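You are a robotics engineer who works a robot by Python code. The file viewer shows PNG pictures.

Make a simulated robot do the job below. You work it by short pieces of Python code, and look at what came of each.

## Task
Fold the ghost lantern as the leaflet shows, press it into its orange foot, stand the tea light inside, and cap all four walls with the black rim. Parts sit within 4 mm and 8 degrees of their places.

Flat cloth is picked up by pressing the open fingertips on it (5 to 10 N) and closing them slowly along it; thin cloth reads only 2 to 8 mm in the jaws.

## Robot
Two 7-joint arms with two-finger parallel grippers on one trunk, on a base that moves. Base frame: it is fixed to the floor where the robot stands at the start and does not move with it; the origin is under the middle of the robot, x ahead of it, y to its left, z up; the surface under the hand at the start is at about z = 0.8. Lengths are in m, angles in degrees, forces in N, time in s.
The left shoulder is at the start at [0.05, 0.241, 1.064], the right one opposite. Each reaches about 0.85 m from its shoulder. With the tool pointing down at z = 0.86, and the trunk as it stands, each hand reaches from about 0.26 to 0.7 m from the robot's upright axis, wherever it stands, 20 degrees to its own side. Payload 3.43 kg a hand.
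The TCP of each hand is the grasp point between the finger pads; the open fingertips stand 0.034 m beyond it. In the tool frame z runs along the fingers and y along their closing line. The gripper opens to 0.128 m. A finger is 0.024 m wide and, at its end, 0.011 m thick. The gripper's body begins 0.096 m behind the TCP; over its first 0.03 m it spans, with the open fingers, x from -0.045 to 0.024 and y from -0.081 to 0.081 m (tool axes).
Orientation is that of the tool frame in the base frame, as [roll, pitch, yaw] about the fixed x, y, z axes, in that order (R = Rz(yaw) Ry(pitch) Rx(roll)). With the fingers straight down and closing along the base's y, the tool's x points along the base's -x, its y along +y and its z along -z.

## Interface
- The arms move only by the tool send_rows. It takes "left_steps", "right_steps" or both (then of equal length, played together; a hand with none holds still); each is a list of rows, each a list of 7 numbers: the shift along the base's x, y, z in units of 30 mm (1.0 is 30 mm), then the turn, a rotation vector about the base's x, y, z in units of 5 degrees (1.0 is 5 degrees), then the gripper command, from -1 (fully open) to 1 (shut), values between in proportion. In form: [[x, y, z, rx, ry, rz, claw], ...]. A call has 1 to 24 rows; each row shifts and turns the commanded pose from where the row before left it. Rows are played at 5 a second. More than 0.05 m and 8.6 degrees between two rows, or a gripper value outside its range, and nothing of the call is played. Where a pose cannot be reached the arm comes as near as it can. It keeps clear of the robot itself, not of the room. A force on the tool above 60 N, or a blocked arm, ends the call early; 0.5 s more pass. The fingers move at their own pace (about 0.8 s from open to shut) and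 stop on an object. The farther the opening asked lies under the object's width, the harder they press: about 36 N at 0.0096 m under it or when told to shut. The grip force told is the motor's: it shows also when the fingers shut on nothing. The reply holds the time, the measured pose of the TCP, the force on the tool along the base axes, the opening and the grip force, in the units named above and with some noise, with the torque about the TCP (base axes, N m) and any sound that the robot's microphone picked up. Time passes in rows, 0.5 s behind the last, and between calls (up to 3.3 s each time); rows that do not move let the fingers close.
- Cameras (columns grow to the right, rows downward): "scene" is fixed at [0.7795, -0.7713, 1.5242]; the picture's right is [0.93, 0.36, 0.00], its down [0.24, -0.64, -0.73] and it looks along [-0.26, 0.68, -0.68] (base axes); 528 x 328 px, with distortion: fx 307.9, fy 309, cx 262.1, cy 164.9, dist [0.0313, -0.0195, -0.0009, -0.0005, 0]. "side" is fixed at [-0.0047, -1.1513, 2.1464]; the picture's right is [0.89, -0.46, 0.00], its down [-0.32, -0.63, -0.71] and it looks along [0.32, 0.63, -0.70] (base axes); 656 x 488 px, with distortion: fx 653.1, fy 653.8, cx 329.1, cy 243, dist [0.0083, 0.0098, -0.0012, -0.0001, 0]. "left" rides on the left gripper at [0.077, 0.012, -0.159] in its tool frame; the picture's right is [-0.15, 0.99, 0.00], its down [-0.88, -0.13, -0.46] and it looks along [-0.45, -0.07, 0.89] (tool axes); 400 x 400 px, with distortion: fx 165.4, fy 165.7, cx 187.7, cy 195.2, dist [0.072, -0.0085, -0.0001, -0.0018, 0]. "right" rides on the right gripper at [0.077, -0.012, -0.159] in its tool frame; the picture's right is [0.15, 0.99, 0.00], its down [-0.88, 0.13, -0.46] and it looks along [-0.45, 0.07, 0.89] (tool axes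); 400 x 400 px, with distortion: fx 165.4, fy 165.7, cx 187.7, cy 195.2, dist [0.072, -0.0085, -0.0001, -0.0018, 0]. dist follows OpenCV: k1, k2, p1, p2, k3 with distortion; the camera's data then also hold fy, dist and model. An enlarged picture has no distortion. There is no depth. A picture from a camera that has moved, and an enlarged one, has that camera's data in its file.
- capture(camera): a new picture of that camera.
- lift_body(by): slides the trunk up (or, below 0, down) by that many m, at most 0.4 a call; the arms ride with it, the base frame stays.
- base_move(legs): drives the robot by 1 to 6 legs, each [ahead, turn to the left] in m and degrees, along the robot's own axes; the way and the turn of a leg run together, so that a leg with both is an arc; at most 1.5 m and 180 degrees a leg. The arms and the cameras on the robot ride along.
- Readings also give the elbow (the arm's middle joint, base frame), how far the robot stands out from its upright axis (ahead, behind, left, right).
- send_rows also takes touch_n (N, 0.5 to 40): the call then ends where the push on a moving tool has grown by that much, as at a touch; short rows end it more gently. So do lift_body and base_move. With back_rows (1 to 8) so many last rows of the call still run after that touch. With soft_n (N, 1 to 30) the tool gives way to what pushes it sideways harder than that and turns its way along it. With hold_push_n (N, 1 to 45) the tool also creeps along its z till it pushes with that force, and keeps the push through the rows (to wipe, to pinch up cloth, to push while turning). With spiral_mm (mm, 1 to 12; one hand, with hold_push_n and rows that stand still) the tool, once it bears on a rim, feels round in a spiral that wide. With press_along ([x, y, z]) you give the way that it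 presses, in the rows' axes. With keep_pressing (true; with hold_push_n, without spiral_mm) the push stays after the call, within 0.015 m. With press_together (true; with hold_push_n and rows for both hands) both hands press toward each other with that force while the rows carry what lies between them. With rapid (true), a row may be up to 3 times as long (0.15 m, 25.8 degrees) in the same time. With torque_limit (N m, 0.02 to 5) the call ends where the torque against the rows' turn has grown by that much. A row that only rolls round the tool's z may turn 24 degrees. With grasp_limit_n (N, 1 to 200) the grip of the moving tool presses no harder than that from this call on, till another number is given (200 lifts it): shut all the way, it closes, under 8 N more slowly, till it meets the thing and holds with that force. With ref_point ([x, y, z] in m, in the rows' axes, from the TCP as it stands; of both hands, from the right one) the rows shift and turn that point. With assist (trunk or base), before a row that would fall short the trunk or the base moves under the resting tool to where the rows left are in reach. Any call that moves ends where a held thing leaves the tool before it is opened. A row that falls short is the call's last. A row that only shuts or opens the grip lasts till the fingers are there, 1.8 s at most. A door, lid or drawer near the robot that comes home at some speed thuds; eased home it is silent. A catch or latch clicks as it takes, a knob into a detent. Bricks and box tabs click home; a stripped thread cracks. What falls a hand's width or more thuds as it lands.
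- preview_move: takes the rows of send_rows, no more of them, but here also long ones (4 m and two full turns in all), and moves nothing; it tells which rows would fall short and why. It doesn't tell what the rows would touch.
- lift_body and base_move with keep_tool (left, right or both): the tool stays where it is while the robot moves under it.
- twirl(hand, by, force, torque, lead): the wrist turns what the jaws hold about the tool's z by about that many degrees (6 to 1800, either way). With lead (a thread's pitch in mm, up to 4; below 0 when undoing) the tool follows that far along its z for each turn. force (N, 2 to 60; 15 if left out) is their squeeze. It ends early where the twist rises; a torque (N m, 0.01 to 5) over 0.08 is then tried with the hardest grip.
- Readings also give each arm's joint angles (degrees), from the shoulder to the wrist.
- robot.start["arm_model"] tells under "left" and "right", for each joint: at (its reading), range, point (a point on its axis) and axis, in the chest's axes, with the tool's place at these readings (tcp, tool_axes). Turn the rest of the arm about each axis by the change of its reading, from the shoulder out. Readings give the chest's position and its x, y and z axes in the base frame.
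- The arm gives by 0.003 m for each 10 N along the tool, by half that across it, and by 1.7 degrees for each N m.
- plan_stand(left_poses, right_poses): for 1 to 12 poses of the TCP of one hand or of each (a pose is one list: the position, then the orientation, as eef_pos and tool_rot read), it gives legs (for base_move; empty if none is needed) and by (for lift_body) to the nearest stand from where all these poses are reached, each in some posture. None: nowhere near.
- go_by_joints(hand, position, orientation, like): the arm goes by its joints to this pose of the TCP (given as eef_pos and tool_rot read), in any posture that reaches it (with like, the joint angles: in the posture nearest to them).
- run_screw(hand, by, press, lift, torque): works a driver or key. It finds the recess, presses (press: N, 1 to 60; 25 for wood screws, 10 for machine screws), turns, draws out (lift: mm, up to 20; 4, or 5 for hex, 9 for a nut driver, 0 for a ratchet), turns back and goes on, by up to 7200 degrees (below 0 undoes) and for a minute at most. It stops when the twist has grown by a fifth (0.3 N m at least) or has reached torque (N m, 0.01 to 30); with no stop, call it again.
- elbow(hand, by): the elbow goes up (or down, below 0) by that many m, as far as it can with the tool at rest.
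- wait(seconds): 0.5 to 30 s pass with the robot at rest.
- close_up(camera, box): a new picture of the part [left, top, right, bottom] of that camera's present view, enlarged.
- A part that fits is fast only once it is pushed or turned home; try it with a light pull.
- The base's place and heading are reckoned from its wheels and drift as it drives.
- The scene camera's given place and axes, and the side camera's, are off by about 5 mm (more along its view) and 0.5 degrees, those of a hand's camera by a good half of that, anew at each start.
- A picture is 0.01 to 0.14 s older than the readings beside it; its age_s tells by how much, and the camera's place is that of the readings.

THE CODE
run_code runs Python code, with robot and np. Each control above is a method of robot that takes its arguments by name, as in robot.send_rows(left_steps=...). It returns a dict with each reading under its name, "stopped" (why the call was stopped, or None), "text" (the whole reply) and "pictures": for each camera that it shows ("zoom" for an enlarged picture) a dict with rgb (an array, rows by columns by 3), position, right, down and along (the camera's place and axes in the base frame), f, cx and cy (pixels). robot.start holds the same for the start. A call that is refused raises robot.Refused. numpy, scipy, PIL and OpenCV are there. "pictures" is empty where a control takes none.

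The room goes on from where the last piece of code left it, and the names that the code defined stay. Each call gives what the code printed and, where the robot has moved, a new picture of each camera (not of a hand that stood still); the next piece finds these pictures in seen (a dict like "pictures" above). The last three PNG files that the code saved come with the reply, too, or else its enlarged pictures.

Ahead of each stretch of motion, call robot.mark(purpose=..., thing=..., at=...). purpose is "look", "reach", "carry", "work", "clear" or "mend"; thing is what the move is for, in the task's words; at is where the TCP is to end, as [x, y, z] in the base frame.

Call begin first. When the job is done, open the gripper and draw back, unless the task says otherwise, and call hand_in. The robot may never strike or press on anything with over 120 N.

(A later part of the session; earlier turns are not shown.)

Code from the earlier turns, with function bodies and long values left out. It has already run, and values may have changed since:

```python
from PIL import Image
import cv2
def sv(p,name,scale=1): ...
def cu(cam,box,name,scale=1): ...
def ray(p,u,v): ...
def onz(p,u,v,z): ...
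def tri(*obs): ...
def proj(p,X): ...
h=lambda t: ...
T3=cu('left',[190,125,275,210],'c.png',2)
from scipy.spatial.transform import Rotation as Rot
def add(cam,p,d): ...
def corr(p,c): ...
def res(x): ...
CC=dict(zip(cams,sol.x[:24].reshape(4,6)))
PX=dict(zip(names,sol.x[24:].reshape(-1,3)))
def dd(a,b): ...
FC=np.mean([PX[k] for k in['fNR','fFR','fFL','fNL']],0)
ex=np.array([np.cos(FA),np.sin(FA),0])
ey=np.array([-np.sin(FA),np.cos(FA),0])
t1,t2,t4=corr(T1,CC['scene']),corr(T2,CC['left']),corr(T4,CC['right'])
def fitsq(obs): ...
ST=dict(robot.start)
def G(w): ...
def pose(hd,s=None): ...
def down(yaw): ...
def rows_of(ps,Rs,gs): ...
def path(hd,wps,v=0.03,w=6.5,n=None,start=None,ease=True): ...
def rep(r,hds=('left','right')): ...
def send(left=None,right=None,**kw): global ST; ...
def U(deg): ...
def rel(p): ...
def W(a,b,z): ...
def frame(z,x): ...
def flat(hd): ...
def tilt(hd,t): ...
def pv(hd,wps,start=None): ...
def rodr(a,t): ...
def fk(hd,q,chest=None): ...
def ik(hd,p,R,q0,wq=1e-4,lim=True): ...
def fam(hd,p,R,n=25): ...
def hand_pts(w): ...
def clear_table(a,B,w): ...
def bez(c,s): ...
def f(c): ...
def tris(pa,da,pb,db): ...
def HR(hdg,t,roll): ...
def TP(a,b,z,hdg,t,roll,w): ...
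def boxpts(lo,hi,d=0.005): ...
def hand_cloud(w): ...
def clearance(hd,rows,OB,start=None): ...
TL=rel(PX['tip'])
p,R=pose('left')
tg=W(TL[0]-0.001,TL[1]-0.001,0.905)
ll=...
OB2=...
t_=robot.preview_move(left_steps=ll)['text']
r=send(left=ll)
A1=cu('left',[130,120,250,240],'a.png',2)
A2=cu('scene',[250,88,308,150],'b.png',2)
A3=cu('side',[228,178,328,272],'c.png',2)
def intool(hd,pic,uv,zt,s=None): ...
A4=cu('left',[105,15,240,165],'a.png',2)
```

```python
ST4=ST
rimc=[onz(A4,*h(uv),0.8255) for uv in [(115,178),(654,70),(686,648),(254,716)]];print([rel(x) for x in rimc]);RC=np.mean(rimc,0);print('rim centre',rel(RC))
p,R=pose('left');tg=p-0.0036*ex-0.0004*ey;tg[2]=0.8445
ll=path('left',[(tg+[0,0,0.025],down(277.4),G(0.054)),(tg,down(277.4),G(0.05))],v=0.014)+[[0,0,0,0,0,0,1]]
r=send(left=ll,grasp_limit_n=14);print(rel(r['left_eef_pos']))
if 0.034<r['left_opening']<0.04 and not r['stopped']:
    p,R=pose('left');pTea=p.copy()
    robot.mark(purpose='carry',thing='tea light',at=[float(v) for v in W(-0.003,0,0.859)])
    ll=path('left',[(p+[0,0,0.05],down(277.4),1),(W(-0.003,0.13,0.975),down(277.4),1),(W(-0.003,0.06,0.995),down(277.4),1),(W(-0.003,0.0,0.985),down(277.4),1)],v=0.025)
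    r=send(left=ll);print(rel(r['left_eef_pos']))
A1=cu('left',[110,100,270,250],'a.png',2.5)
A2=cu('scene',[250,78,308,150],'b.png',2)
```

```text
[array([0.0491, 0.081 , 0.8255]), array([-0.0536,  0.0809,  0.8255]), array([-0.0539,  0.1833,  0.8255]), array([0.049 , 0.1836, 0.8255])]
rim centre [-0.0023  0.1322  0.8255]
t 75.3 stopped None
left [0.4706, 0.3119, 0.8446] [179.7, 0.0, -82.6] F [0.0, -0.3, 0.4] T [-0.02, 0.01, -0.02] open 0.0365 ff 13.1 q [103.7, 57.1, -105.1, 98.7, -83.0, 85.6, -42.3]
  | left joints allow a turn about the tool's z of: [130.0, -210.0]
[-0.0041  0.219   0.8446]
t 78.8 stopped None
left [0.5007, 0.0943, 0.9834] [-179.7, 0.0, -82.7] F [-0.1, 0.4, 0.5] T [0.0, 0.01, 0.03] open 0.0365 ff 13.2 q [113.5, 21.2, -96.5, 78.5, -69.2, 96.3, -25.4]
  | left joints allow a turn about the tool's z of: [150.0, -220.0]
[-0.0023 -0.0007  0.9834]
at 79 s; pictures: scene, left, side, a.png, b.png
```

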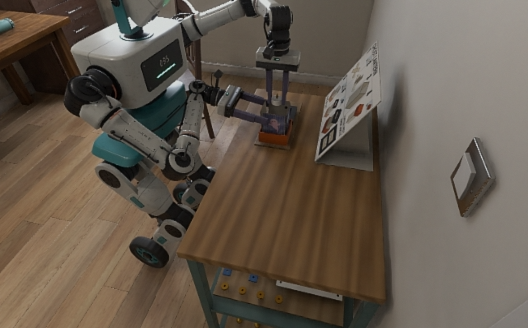

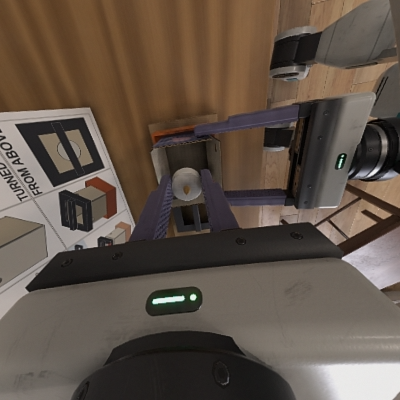

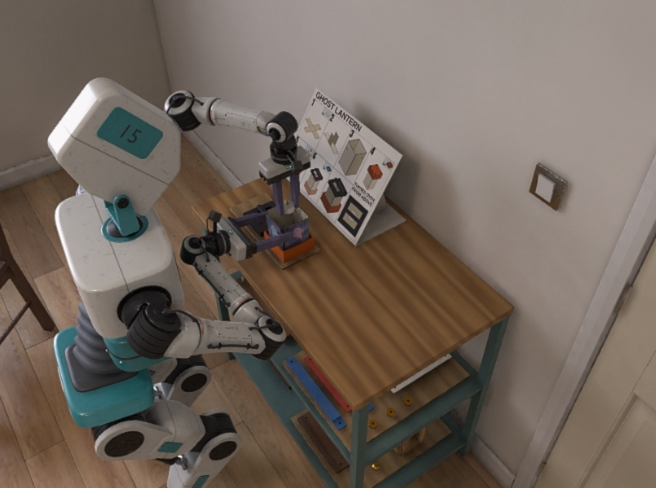

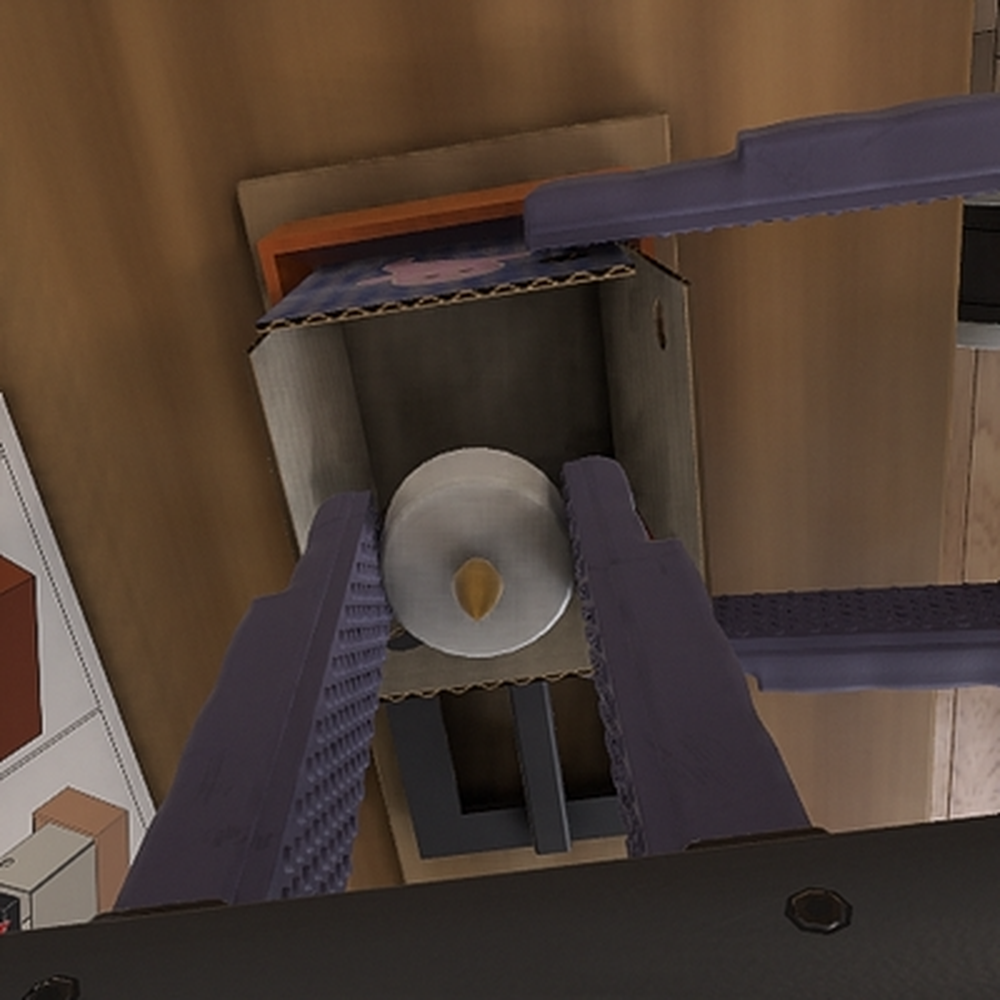

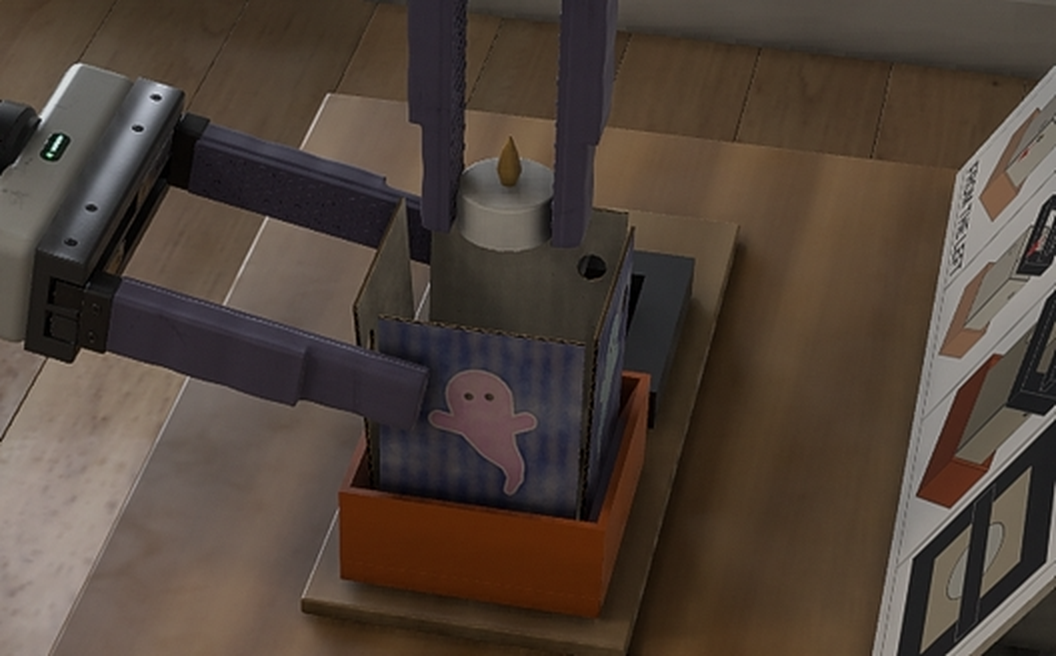

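```python
k25=lambda uv:(uv[0]*0.8,uv[1]*0.8)
zt=0.930
pts={}
for k,uv in dict(D1=(257,329),D2=(634,271),C2=(250,352),A1=(690,283),Ao=(712,590),Co=(299,560),Bm=(480,686)).items():
    pts[k]=rel(onz(A1,*h(k25(uv)),zt));print(k,pts[k])
for uv in [(343,321),(372,480),(599,283),(614,455)]: print('floor',rel(onz(A1,*h(k25(uv)),0.8213)))
print('foot',rel(onz(A1,*h(k25((259,243))),0.8535)))
for uv in [(481,566),(384,570),(577,562),(481,657)]: print('tea',intool('left',A1,k25(uv),0.0186))
print('tip',intool('left',A1,k25((477,619)),0.0))
for uv in [(371,491),(564,463)]: print('fing',intool('left',A1,k25(uv),0.034))
print(rel(fk('left',ST['left_joint angles'])[0]))
```

```text
D1 [ 0.0355 -0.0407  0.93  ]
D2 [-0.0397 -0.0409  0.93  ]
C2 [ 0.038  -0.0365  0.93  ]
A1 [-0.0503 -0.0371  0.93  ]
Ao [-0.0513  0.0299  0.93  ]
Co [0.0385 0.0095 0.93  ]
Bm [0.0037 0.0471 0.93  ]
floor [ 0.036  -0.0209  0.8213]
floor [0.0371 0.0295 0.8213]
floor [-0.041  -0.0207  0.8213]
floor [-0.0406  0.0324  0.8213]
foot [ 0.0483 -0.0492  0.8535]
tea [-0.0021  0.0014  0.0186]
tea [-0.0003 -0.0165  0.0186]
tea [-0.0039  0.0191  0.0186]
tea [-0.0211 -0.0014  0.0186]
tip [-0.0036  0.0005  0.    ]
fing [ 0.0099 -0.0185  0.034 ]
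fing [0.0102 0.0193 0.034 ]
[-0.0026 -0.0001  0.9835]
at 79 s; pictures: none, as the robot has not moved
```

```python
p,R=pose('left');tg=p+0.0005*ex+0.0003*ey;tg[2]=0.868
r=send(left=path('left',[(tg,R,1)],v=0.02));print(rel(r['left_eef_pos']))
if not r['stopped'] and abs(r['left_contact_force'][2])<3:
    r=send(left=[[0,0,-0.002/0.03,0,0,0,1]]*8,touch_n=3.5);print(rel(r['left_eef_pos']))
A1=cu('left',[90,100,290,250],'a.png',2)
A2=cu('scene',[245,78,308,150],'b.png',2)
```

```text
t 80.8 stopped None
left [0.4996, 0.0972, 0.8692] [-179.7, 0.0, -82.7] F [0.8, 0.1, 0.3] T [0.01, -0.02, 0.0] open 0.0365 ff 13.7 q [103.3, 23.8, -101.2, 86.3, -77.7, 85.0, -21.8]
  | left joints allow a turn about the tool's z of: [150.0, -200.0]
[-0.003   0.0023  0.8692]
t 83.0 stopped stopped in row 8 (left hand): the force on the tool changed by as much as was asked; the commanded pose now lies on the row's line, as far along as the tool got
left [0.5004, 0.0963, 0.8592] [-179.7, 0.0, -82.7] F [-0.2, -0.3, 0.3] T [-0.03, 0.02, -0.04] open 0.0365 ff 13.1 q [102.9, 23.4, -102.9, 86.2, -77.9, 83.1, -21.9]
  | left joints allow a turn about the tool's z of: [150.0, -200.0] | stopped in row 8 (left hand): the force on the tool changed by as much as was asked; the commanded pose now lies on the row's line, as far along as the tool got
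[-0.0024  0.0013  0.8592]
at 83 s; pictures: scene, left, side, a.png, b.png
```

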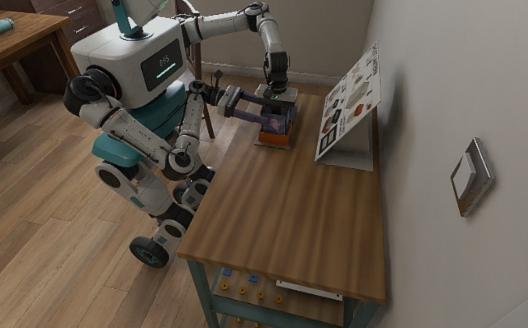

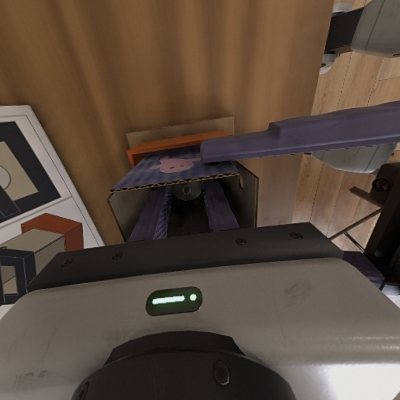

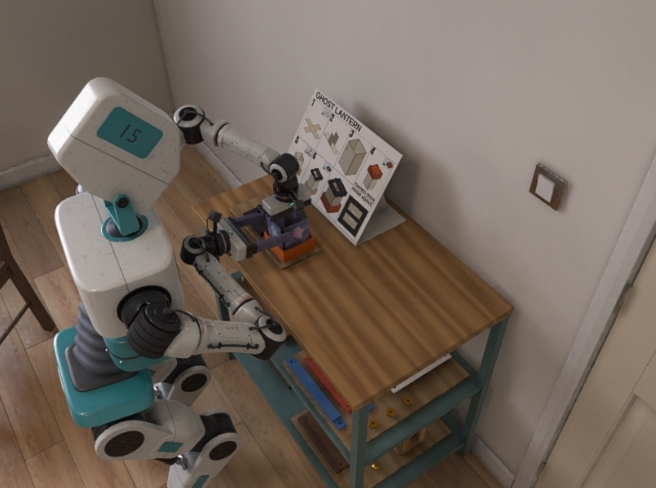

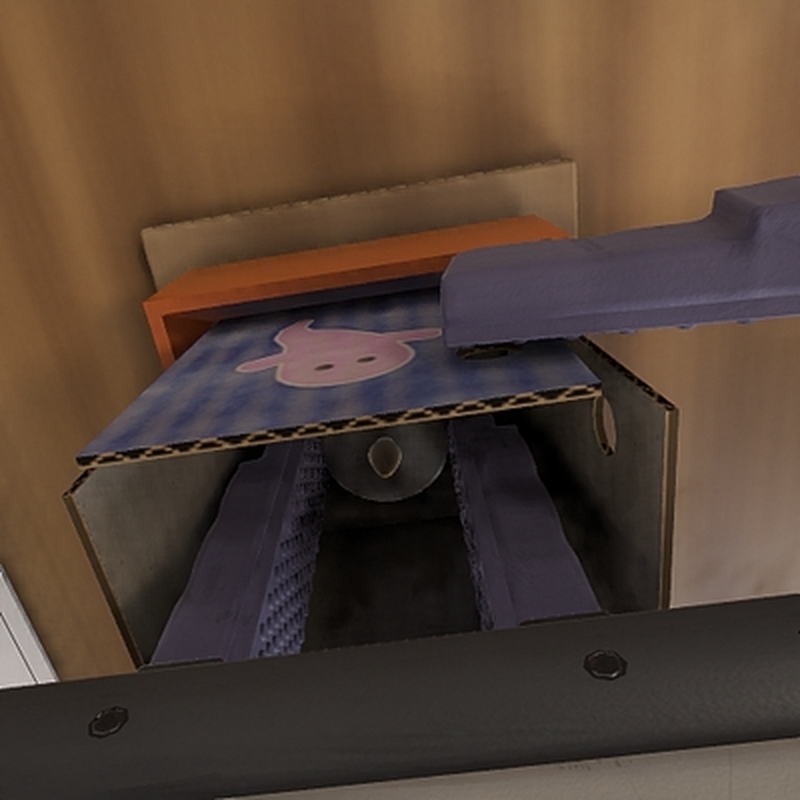

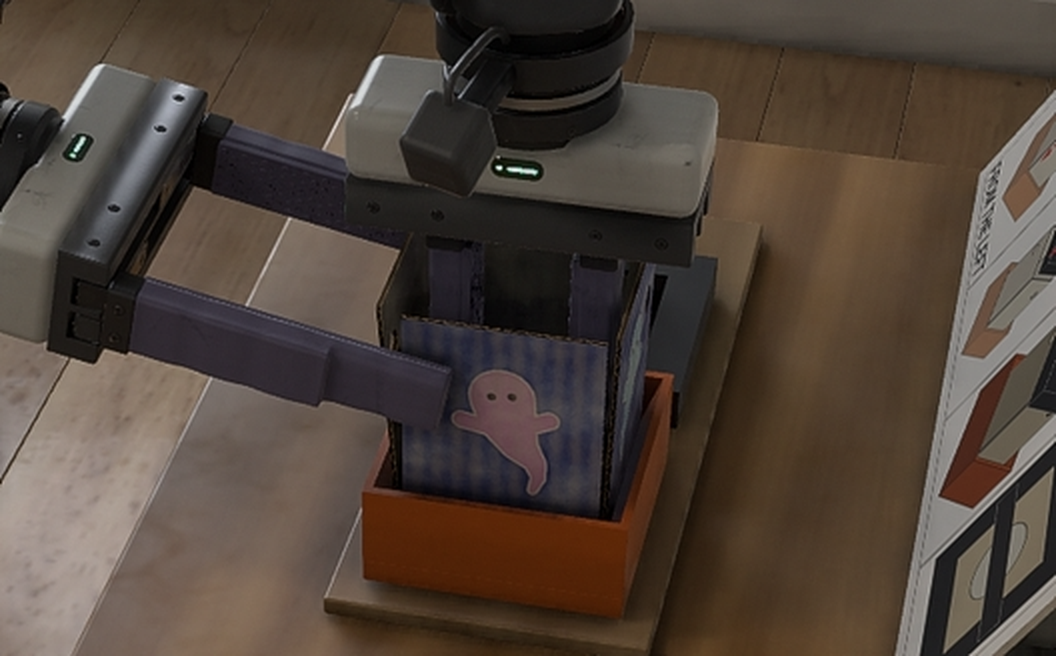

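```python
zz=0.8592
d1=intool('left',A1,(78,462),zz-0.930);d2=intool('left',A1,(601,388),zz-0.930);print(d1,d2,(d1+d2)/2)
fb=intool('left',A1,(390,523),zz-0.8213);print('floor edge',fb,'tea edge',intool('left',A1,(389,503),0.0186),'foot',intool('left',A1,(143,302),zz-0.8535))
print('A',intool('left',A1,(678,408),zz-.930),'C',intool('left',A1,(64,497),zz-.930))
if abs((d1+d2)[1]/2)<0.0025 and abs(fb[0]+0.0395)<0.003:
    p,R=pose('left')
    robot.mark(purpose='clear',thing='tea light',at=[float(p[0]),float(p[1]),0.985])
    g=G(0.0425)
    r=send(left=[[0,0,0,0,0,0,g]]+path('left',[(np.r_[p[:2],0.985],R,g)],start=(p,R,g),v=0.022))
    A1=cu('left',[130,110,250,230],'a.png',2)
    A2=cu('scene',[250,78,308,150],'b.png',2)
```

```text
[ 0.0445 -0.0371 -0.0708] [ 0.0449  0.036  -0.0708] [ 0.0447 -0.0005 -0.0708]
floor edge [-0.0354 -0.0043  0.0379] tea edge [-0.0173 -0.0019  0.0186] foot [ 0.0523 -0.0508  0.0057]
A [ 0.0405  0.0463 -0.0708] C [ 0.0394 -0.041  -0.0708]
at 83 s; pictures: none, as the robot has not moved
```

```python
p,R=pose('left')
robot.mark(purpose='clear',thing='tea light',at=[float(p[0]),float(p[1]),0.982])
g=G(0.0425)
r=send(left=[[0,0,0,0,0,0,g]]+path('left',[(np.r_[p[:2],0.982],R,g)],start=(p,R,g),v=0.022))
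A1=cu('left',[130,110,250,230],'a.png',2)
sv(np.clip((A1['rgb']/255.)**0.6*255,0,255),'a.png',2)
A2=cu('scene',[250,78,308,150],'b.png',2)
```

```text
t 85.6 stopped None
left [0.4999, 0.0972, 0.9812] [-179.7, 0.0, -82.7] F [0.7, 0.7, -0.4] T [0.0, -0.02, 0.01] open 0.0424 ff 0.1 q [112.7, 21.6, -95.9, 79.0, -70.0, 96.4, -25.2]
  | left joints allow a turn about the tool's z of: [150.0, -220.0]
at 86 s; pictures: scene, left, side, a.png, b.png
```

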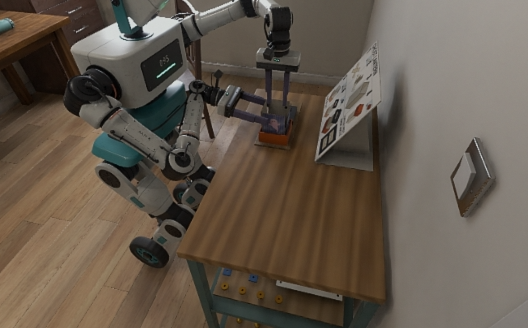

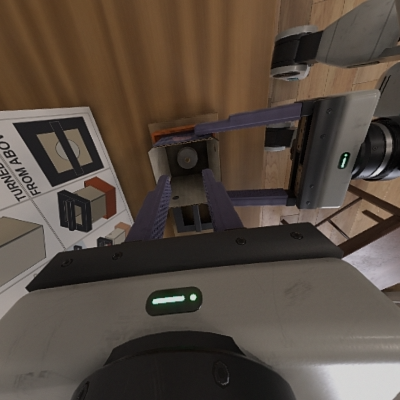

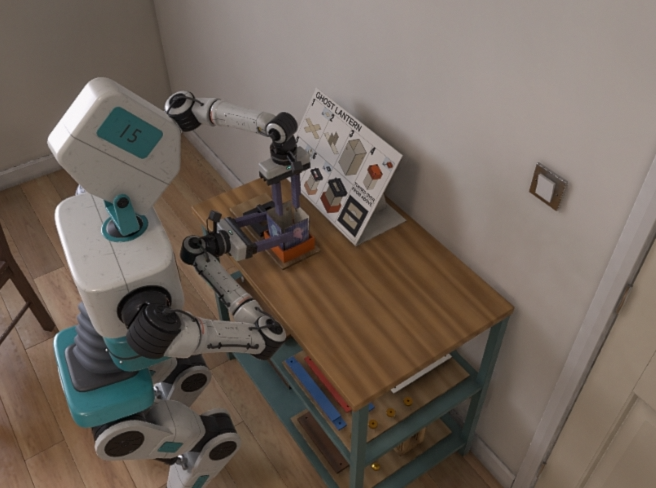

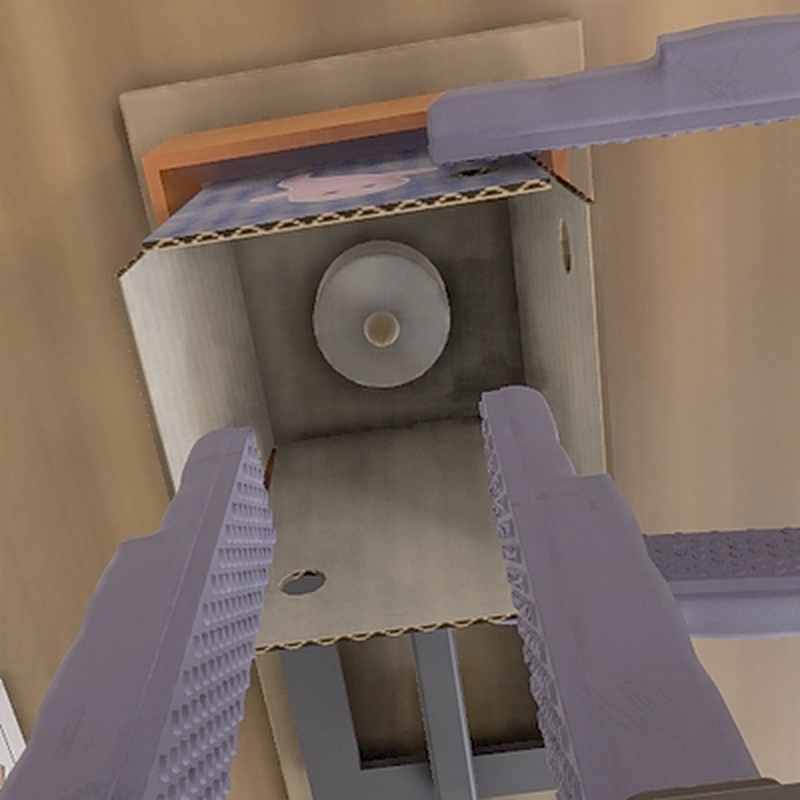

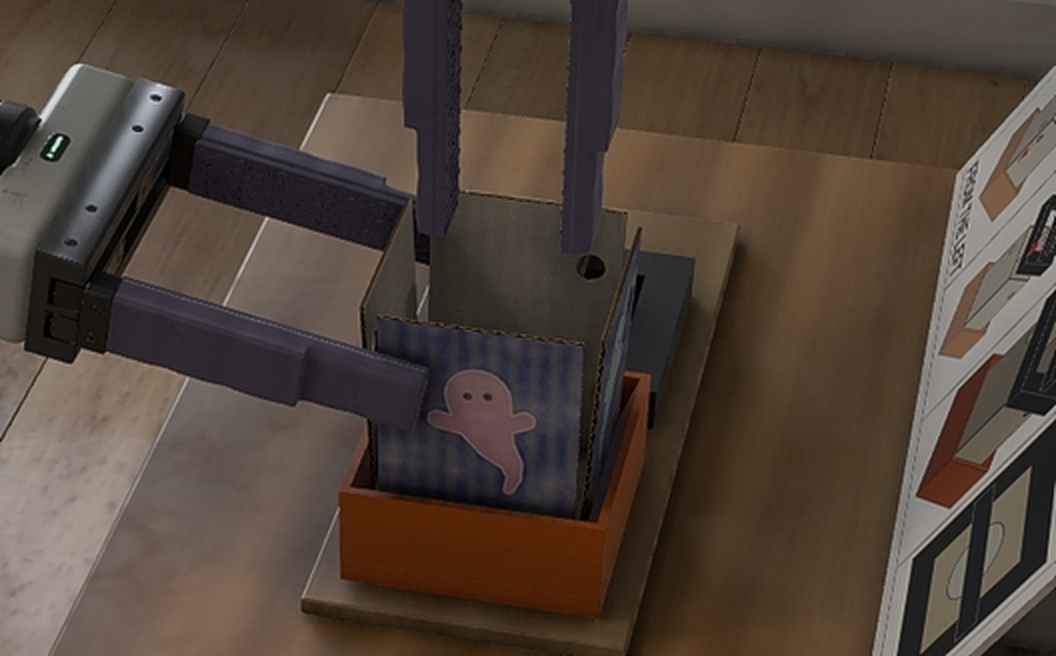

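```python
Acap=A1;STcap=ST
for k,uv,z in [('D1',(143,246),.93),('D2',(551,185),.93),('C',(117,277),.93),('A',(594,202),.93),('B',(400,634),.93),('flL',(273,446),.8213),('flC',(236,238),.8213),('flA',(509,200),.8213),('flA2',(525,385),.8213),('flB',(482,416),.8213),('tea',(382,319),.8405),('teaL',(313,319),.8405),('teaR',(451,319),.8405),('tip',(381,331),.859),('foot',(141,158),.8535)]:
    print(k,rel(onz(A1,*h(uv),z)))
def overlay(pic,name,sqs,scale=2.5,gam=0.6):
    im=np.clip((pic['rgb']/255.)**gam*255,0,255).astype(np.uint8);im=cv2.resize(im,None,fx=scale,fy=scale,interpolation=cv2.INTER_CUBIC)
    for w,z,col in sqs:
        c=[(1,1),(1,-1),(-1,-1),(-1,1),(1,1)]
        for a,b in zip(c[:-1],c[1:]):
            for t in np.linspace(0,1,9):
                q=(proj(pic,W(w*(a[0]+t*(b[0]-a[0])),w*(a[1]+t*(b[1]-a[1])),z))[0]+.5)*scale-.5
                cv2.circle(im,tuple(int(round(v)) for v in q),2,col,-1)
    Image.fromarray(im).save(name)
sq=[(0.052,FC[2],(255,255,255)),(0.0415,FC[2]-0.0344,(0,255,0))]
overlay(t1,'a.png',sq,2);overlay(t4,'b.png',sq);overlay(t2,'c.png',sq)
```

```text
D1 [ 0.037  -0.0426  0.93  ]
D2 [-0.0382 -0.0423  0.93  ]
C [ 0.0432 -0.0378  0.93  ]
A [-0.0456 -0.0383  0.93  ]
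B [0.0019 0.0464 0.93  ]
flL [0.0392 0.039  0.8213]
flC [ 0.0375 -0.0232  0.8213]
flA [-0.0388 -0.0222  0.8213]
flA2 [-0.0384  0.031   0.8213]
flB [-0.0247  0.0387  0.8213]
tea [-0.0003  0.0003  0.8405]
teaL [ 0.0182 -0.0024  0.8405]
teaR [-0.0188  0.0031  0.8405]
tip [-0.0005 -0.0014  0.859 ]
foot [ 0.0512 -0.0506  0.8535]
at 86 s; pictures: a.png, b.png, c.png
```

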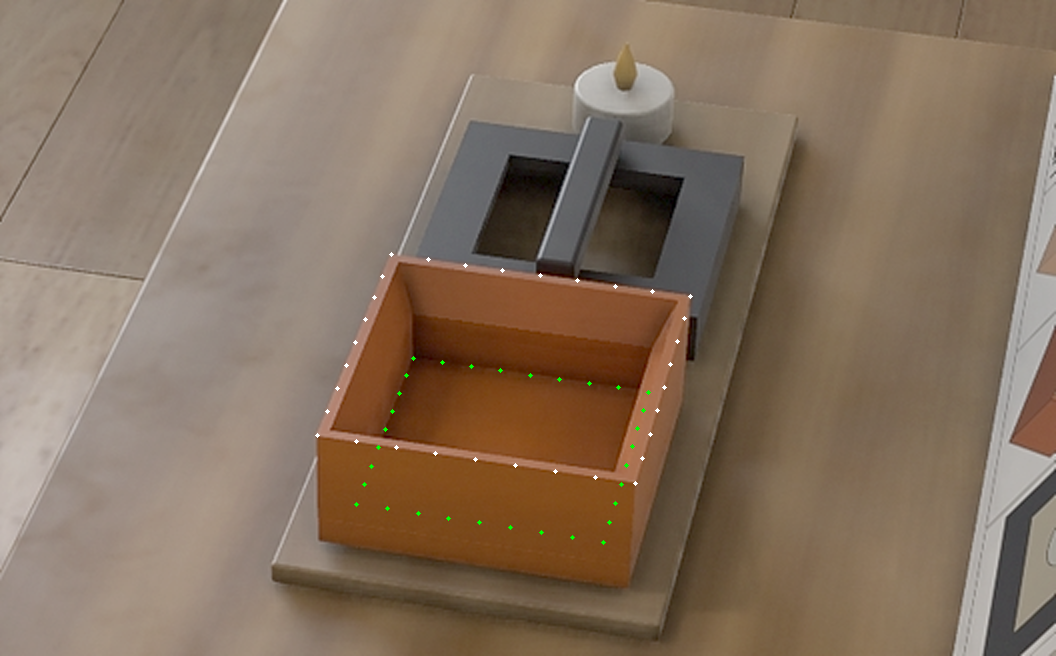

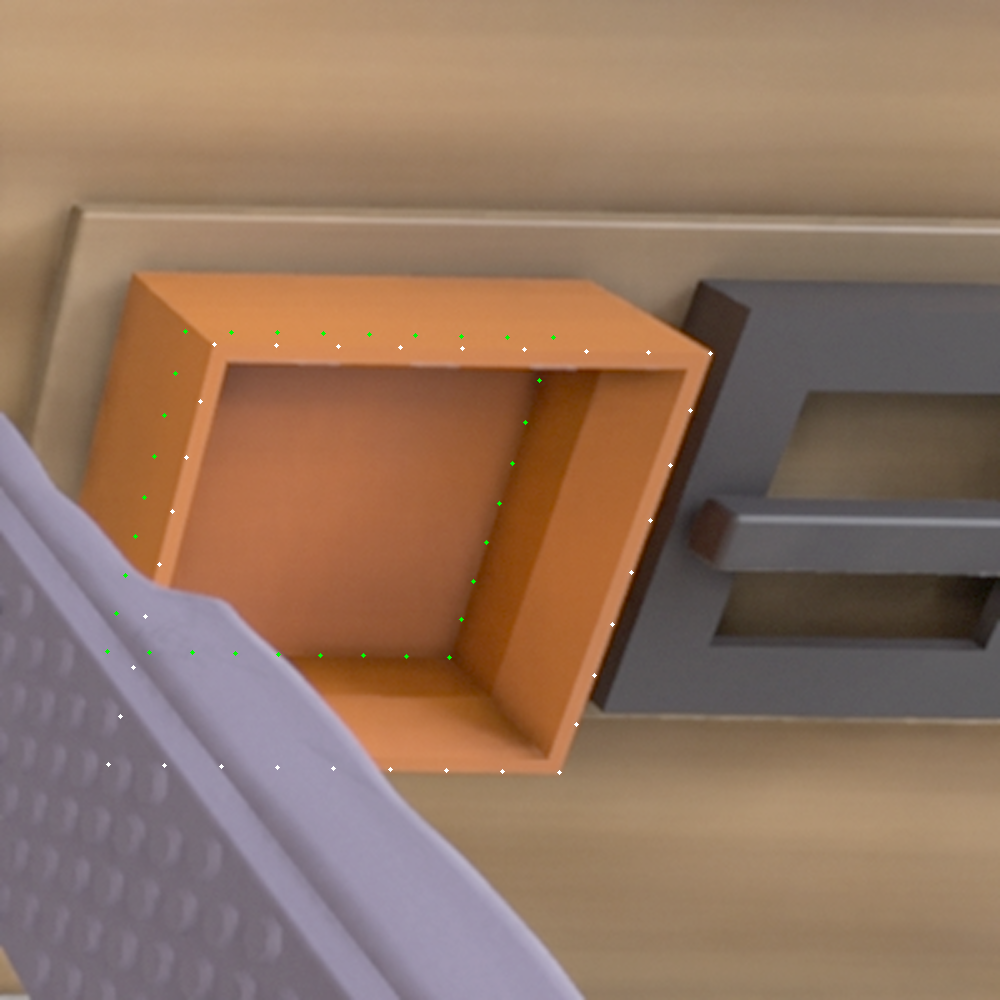

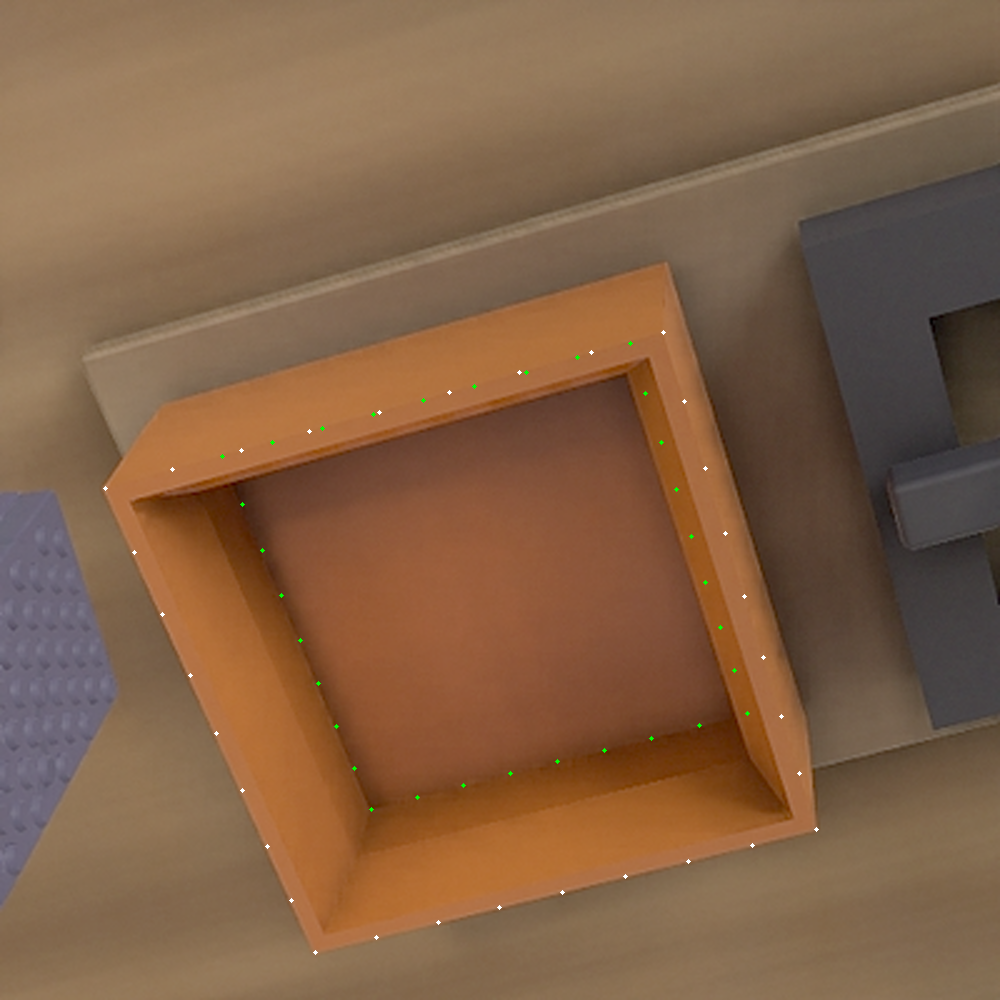

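```python
print('handle',rel(tri((t1,*h((540,258))),(corr(T3,CC['left']),*h((113,505))),(t4,*h((592,412))))[0]))
for uv in [(347,143),(415,131),(433,676),(492,668)]: print(rel(onz(A4,*h(uv),0.838)))
p,R=pose('left');g=G(0.03)
tg=W(-0.0025,0.131,0.857)
robot.mark(purpose='reach',thing='black rim',at=[float(v) for v in tg])
ll=path('left',[(W(-0.0025,0.085,0.985),down(277.4),g),(W(-0.0025,0.128,0.93),down(277.4),g),(tg+[0,0,0.025],down(277.4),g)],v=0.022)
OB2['Rfing']=([-.15,.047,.89],[-.02,.064,.93]);OB2.pop('tea',None)
clearance('left',ll,OB2)
r=send(left=ll);print(rel(r['left_eef_pos']))
A1=cu('left',[120,105,260,245],'a.png',2)
sv(np.clip((A1['rgb']/255.)**0.6*255,0,255),'a.png',2)
A2=cu('right',[10,150,140,270],'b.png',2)
```

```text
handle [-0.0065  0.0838  0.834 ]
[0.0032 0.0859 0.838 ]
[-0.009   0.0861  0.838 ]
[0.004  0.1787 0.838 ]
[-0.0092  0.179   0.838 ]
('fing', 'wallN') {0: 17, 1: 19}
('fing', 'wallF') {0: 20}
('fing', 'wallL') {1: 18, 2: 19, 3: 20}
('fing', 'Rfing') {2: 20}
('fing', 'rim') {10: 13, 11: 6}
t 88.3 stopped None
left [0.4847, 0.2245, 0.8813] [179.8, 0.2, -82.7] F [-0.3, 0.1, -0.2] T [0.0, 0.01, -0.02] open 0.0312 ff 0.0 q [106.1, 43.9, -102.7, 95.8, -78.6, 87.8, -32.3]
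  | left joints allow a turn about the tool's z of: [140.0, -210.0]
[-0.0014  0.1305  0.8813]
at 88 s; pictures: scene, left, side, a.png, b.png
```

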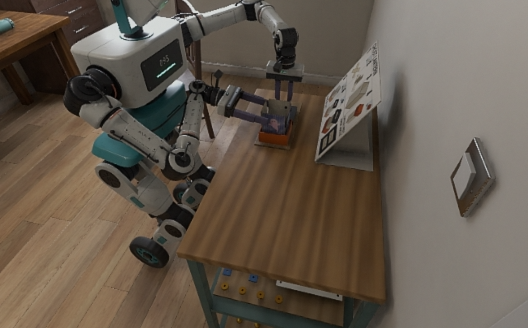

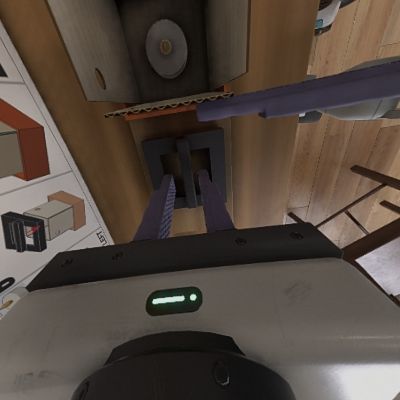

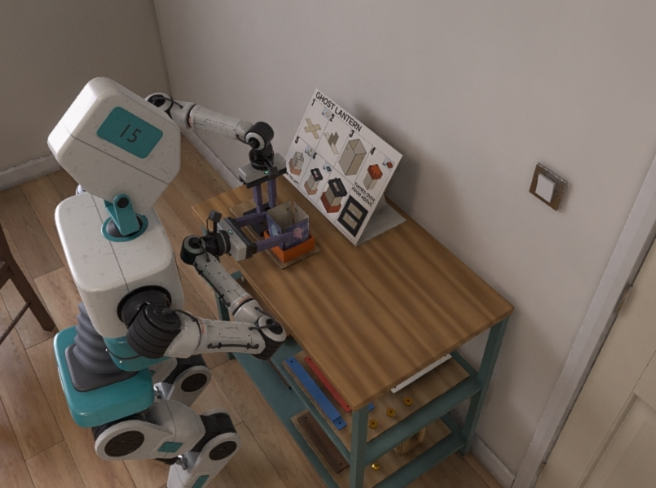

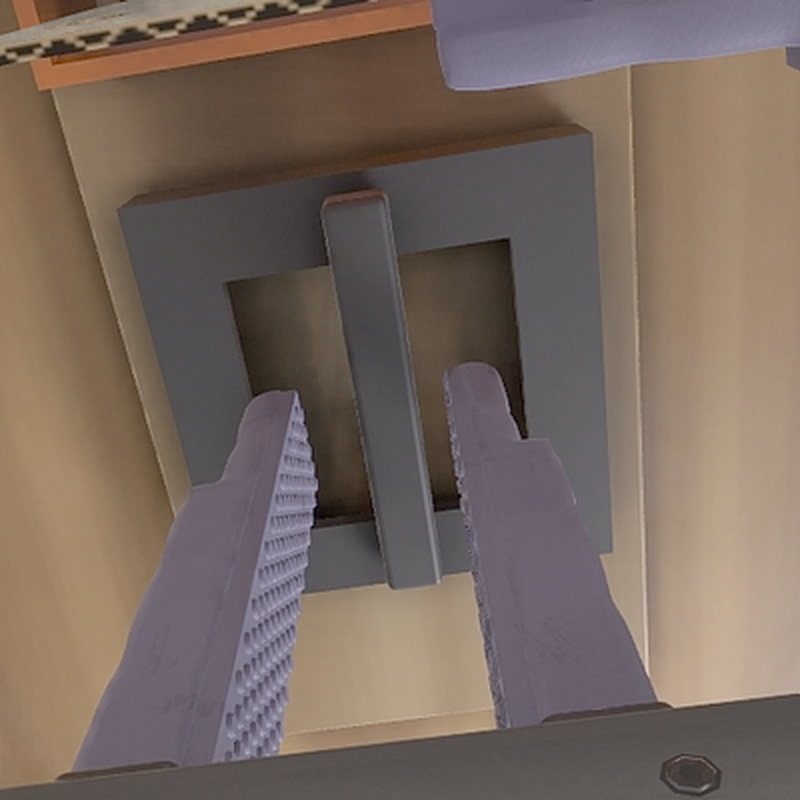

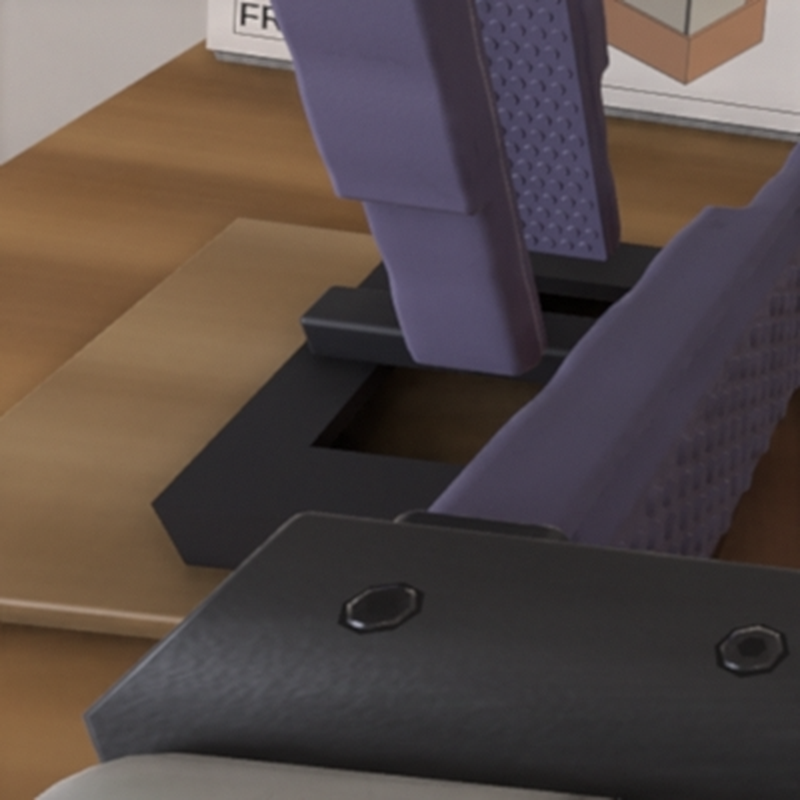

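```python
zz=0.8813-0.825
cs=[intool('left',A1,uv,zz) for uv in [(117,209),(592,133),(612,552)]];print(cs)
cen=(cs[0]+cs[2])/2;fi=[intool('left',A1,uv,0.034) for uv in [(297,390),(445,368)]];print(cen,fi)
d=cs[1]-cs[0];print('yaw',np.degrees(np.arctan2(d[0],d[1])))
off=cen[:2]-((fi[0]+fi[1])[:2]/2-[0.0116,0]);print('off',off)
if np.abs(off).max()<0.004:
    p,R=pose('left');tg=p+R.apply([off[0],off[1],0]);tg[2]=0.854
    r=send(left=path('left',[(tg,down(277.4),G(0.028))],n=4)+[[0,0,0,0,0,0,1]],grasp_limit_n=200);print(rel(r['left_eef_pos']))
    if 0.009<r['left_opening']<0.017 and not r['stopped']:
        p,R=pose('left');pRim=p.copy();zR=p[2]-0.806
        robot.mark(purpose='carry',thing='black rim',at=[float(v) for v in W(-0.0025,0.001,0.916+zR)])
        ll=path('left',[(p+[0,0,0.06],down(277.4),1),(W(-0.002,0.127,0.925+zR),down(268),1),(W(-0.002,0.10,0.952+zR),down(245),1),(W(-0.0025,0.02,0.954+zR),down(197),1),(W(-0.0025,0.001,0.94+zR),down(187.4),1)],v=0.022,w=7)
        n=len(ll);print(n)
        rr=path('right',[TP(-20,0,0.888,0,11,90,94)],n=5)
        rr+=[[0,0,0,0,0,0,G(0.094)]]*(n-10)+[[0,0,0,0,0,0,G(0.084)]]*5
        t_=robot.preview_move(left_steps=ll,right_steps=rr)['text'];print(t_)
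        # rim corner clearance along the way
        pp,RR=p.copy(),R
        RP=boxpts([-.052,-.052,zR-.02],[.052,.052,zR],.004)
        for row in ll:
            pp=pp+np.array(row[:3])*.03;RR=Rot.from_rotvec(np.array(row[3:6])*5,degrees=True)*RR
            X=RR.apply(RP)+pp;X=np.c_[(X-FC)@ex,(X-FC)@ey,X[:,2]]
            print([int(1000*np.linalg.norm(np.maximum(np.maximum(np.array(OB2[k][0])-X,X-np.array(OB2[k][1])),0),axis=1).min()) for k in('wallL','Rfing')],end=' ')
```

```text
[array([ 0.0514, -0.0504,  0.0563]), array([0.0519, 0.0515, 0.0563]), array([-0.0491,  0.0517,  0.0563])]
[0.0011 0.0006 0.0563] [array([ 0.013 , -0.0164,  0.034 ]), array([0.0133, 0.015 , 0.034 ])]
yaw 0.2985928621282975
off [-0.0004  0.0013]
t 90.1 stopped None
left [0.4846, 0.2229, 0.8531] [179.9, -0.3, -82.7] F [0.8, 0.9, -0.1] T [0.02, 0.03, 0.01] open 0.0128 ff 35.5 q [103.3, 44.4, -103.6, 96.9, -80.9, 84.6, -31.8]
  | left joints allow a turn about the tool's z of: [140.0, -200.0]
[-0.0017  0.1289  0.8531]
19
every row is in reach
[26, 57] [26, 41] [26, 22] [25, 13] [22, 13] [18, 13] [12, 11] [11, 13] [18, 19] [21, 22] [21, 22] [22, 23] [22, 23] [22, 23] [22, 23] [22, 23] [21, 22] [13, 14] [8, 9]
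at 90 s; pictures: scene, left, side
```

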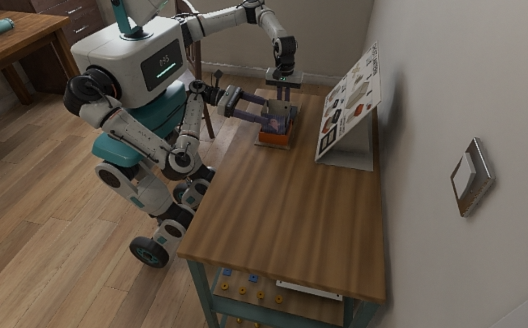

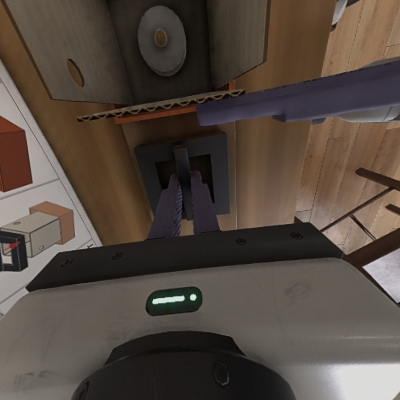

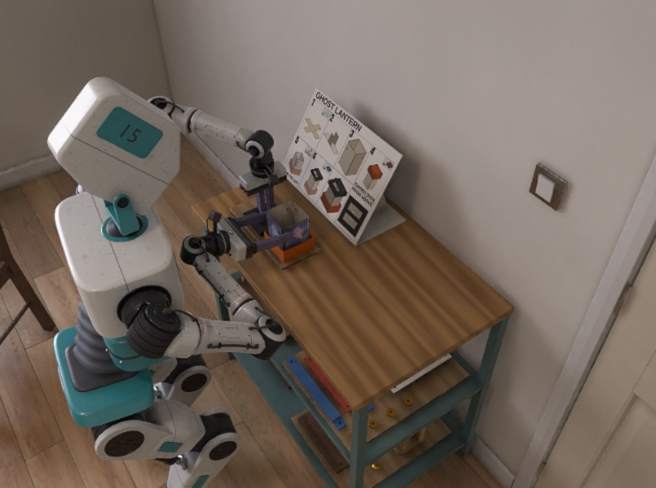

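```python
r=send(left=ll,right=rr);print(rel(r['left_eef_pos']),zR)
A1=cu('right',[115,100,265,250],'a.png',2.5)
A2=cu('scene',[250,84,310,150],'b.png',2)
A3=cu('side',[240,180,335,272],'c.png',2)
```

```text
t 94.6 stopped None
left [0.4977, 0.0958, 0.9895] [-179.9, 0.0, -172.2] F [-0.3, -0.3, -0.1] T [-0.02, 0.05, 0.01] open 0.0128 ff 36.1 q [108.7, 21.8, -88.5, 78.8, -74.3, 101.3, -113.5]
right [0.4499, 0.0887, 0.8954] [-180.0, -79.2, 7.4] F [-1.1, 0.2, -0.1] T [0.02, -0.03, 0.01] open 0.0835 ff 0.4 q [49.7, 0.5, -87.2, 113.8, -29.4, -101.7, -105.2]
  | left joints allow a turn about the tool's z of: [60.0, -310.0] | right joints allow a turn about the tool's z of: [110.0, -130.0]
[-0.0051  0.0012  0.9895] 0.04709999999999992
at 95 s; pictures: scene, right, left, side, a.png, b.png, c.png
```

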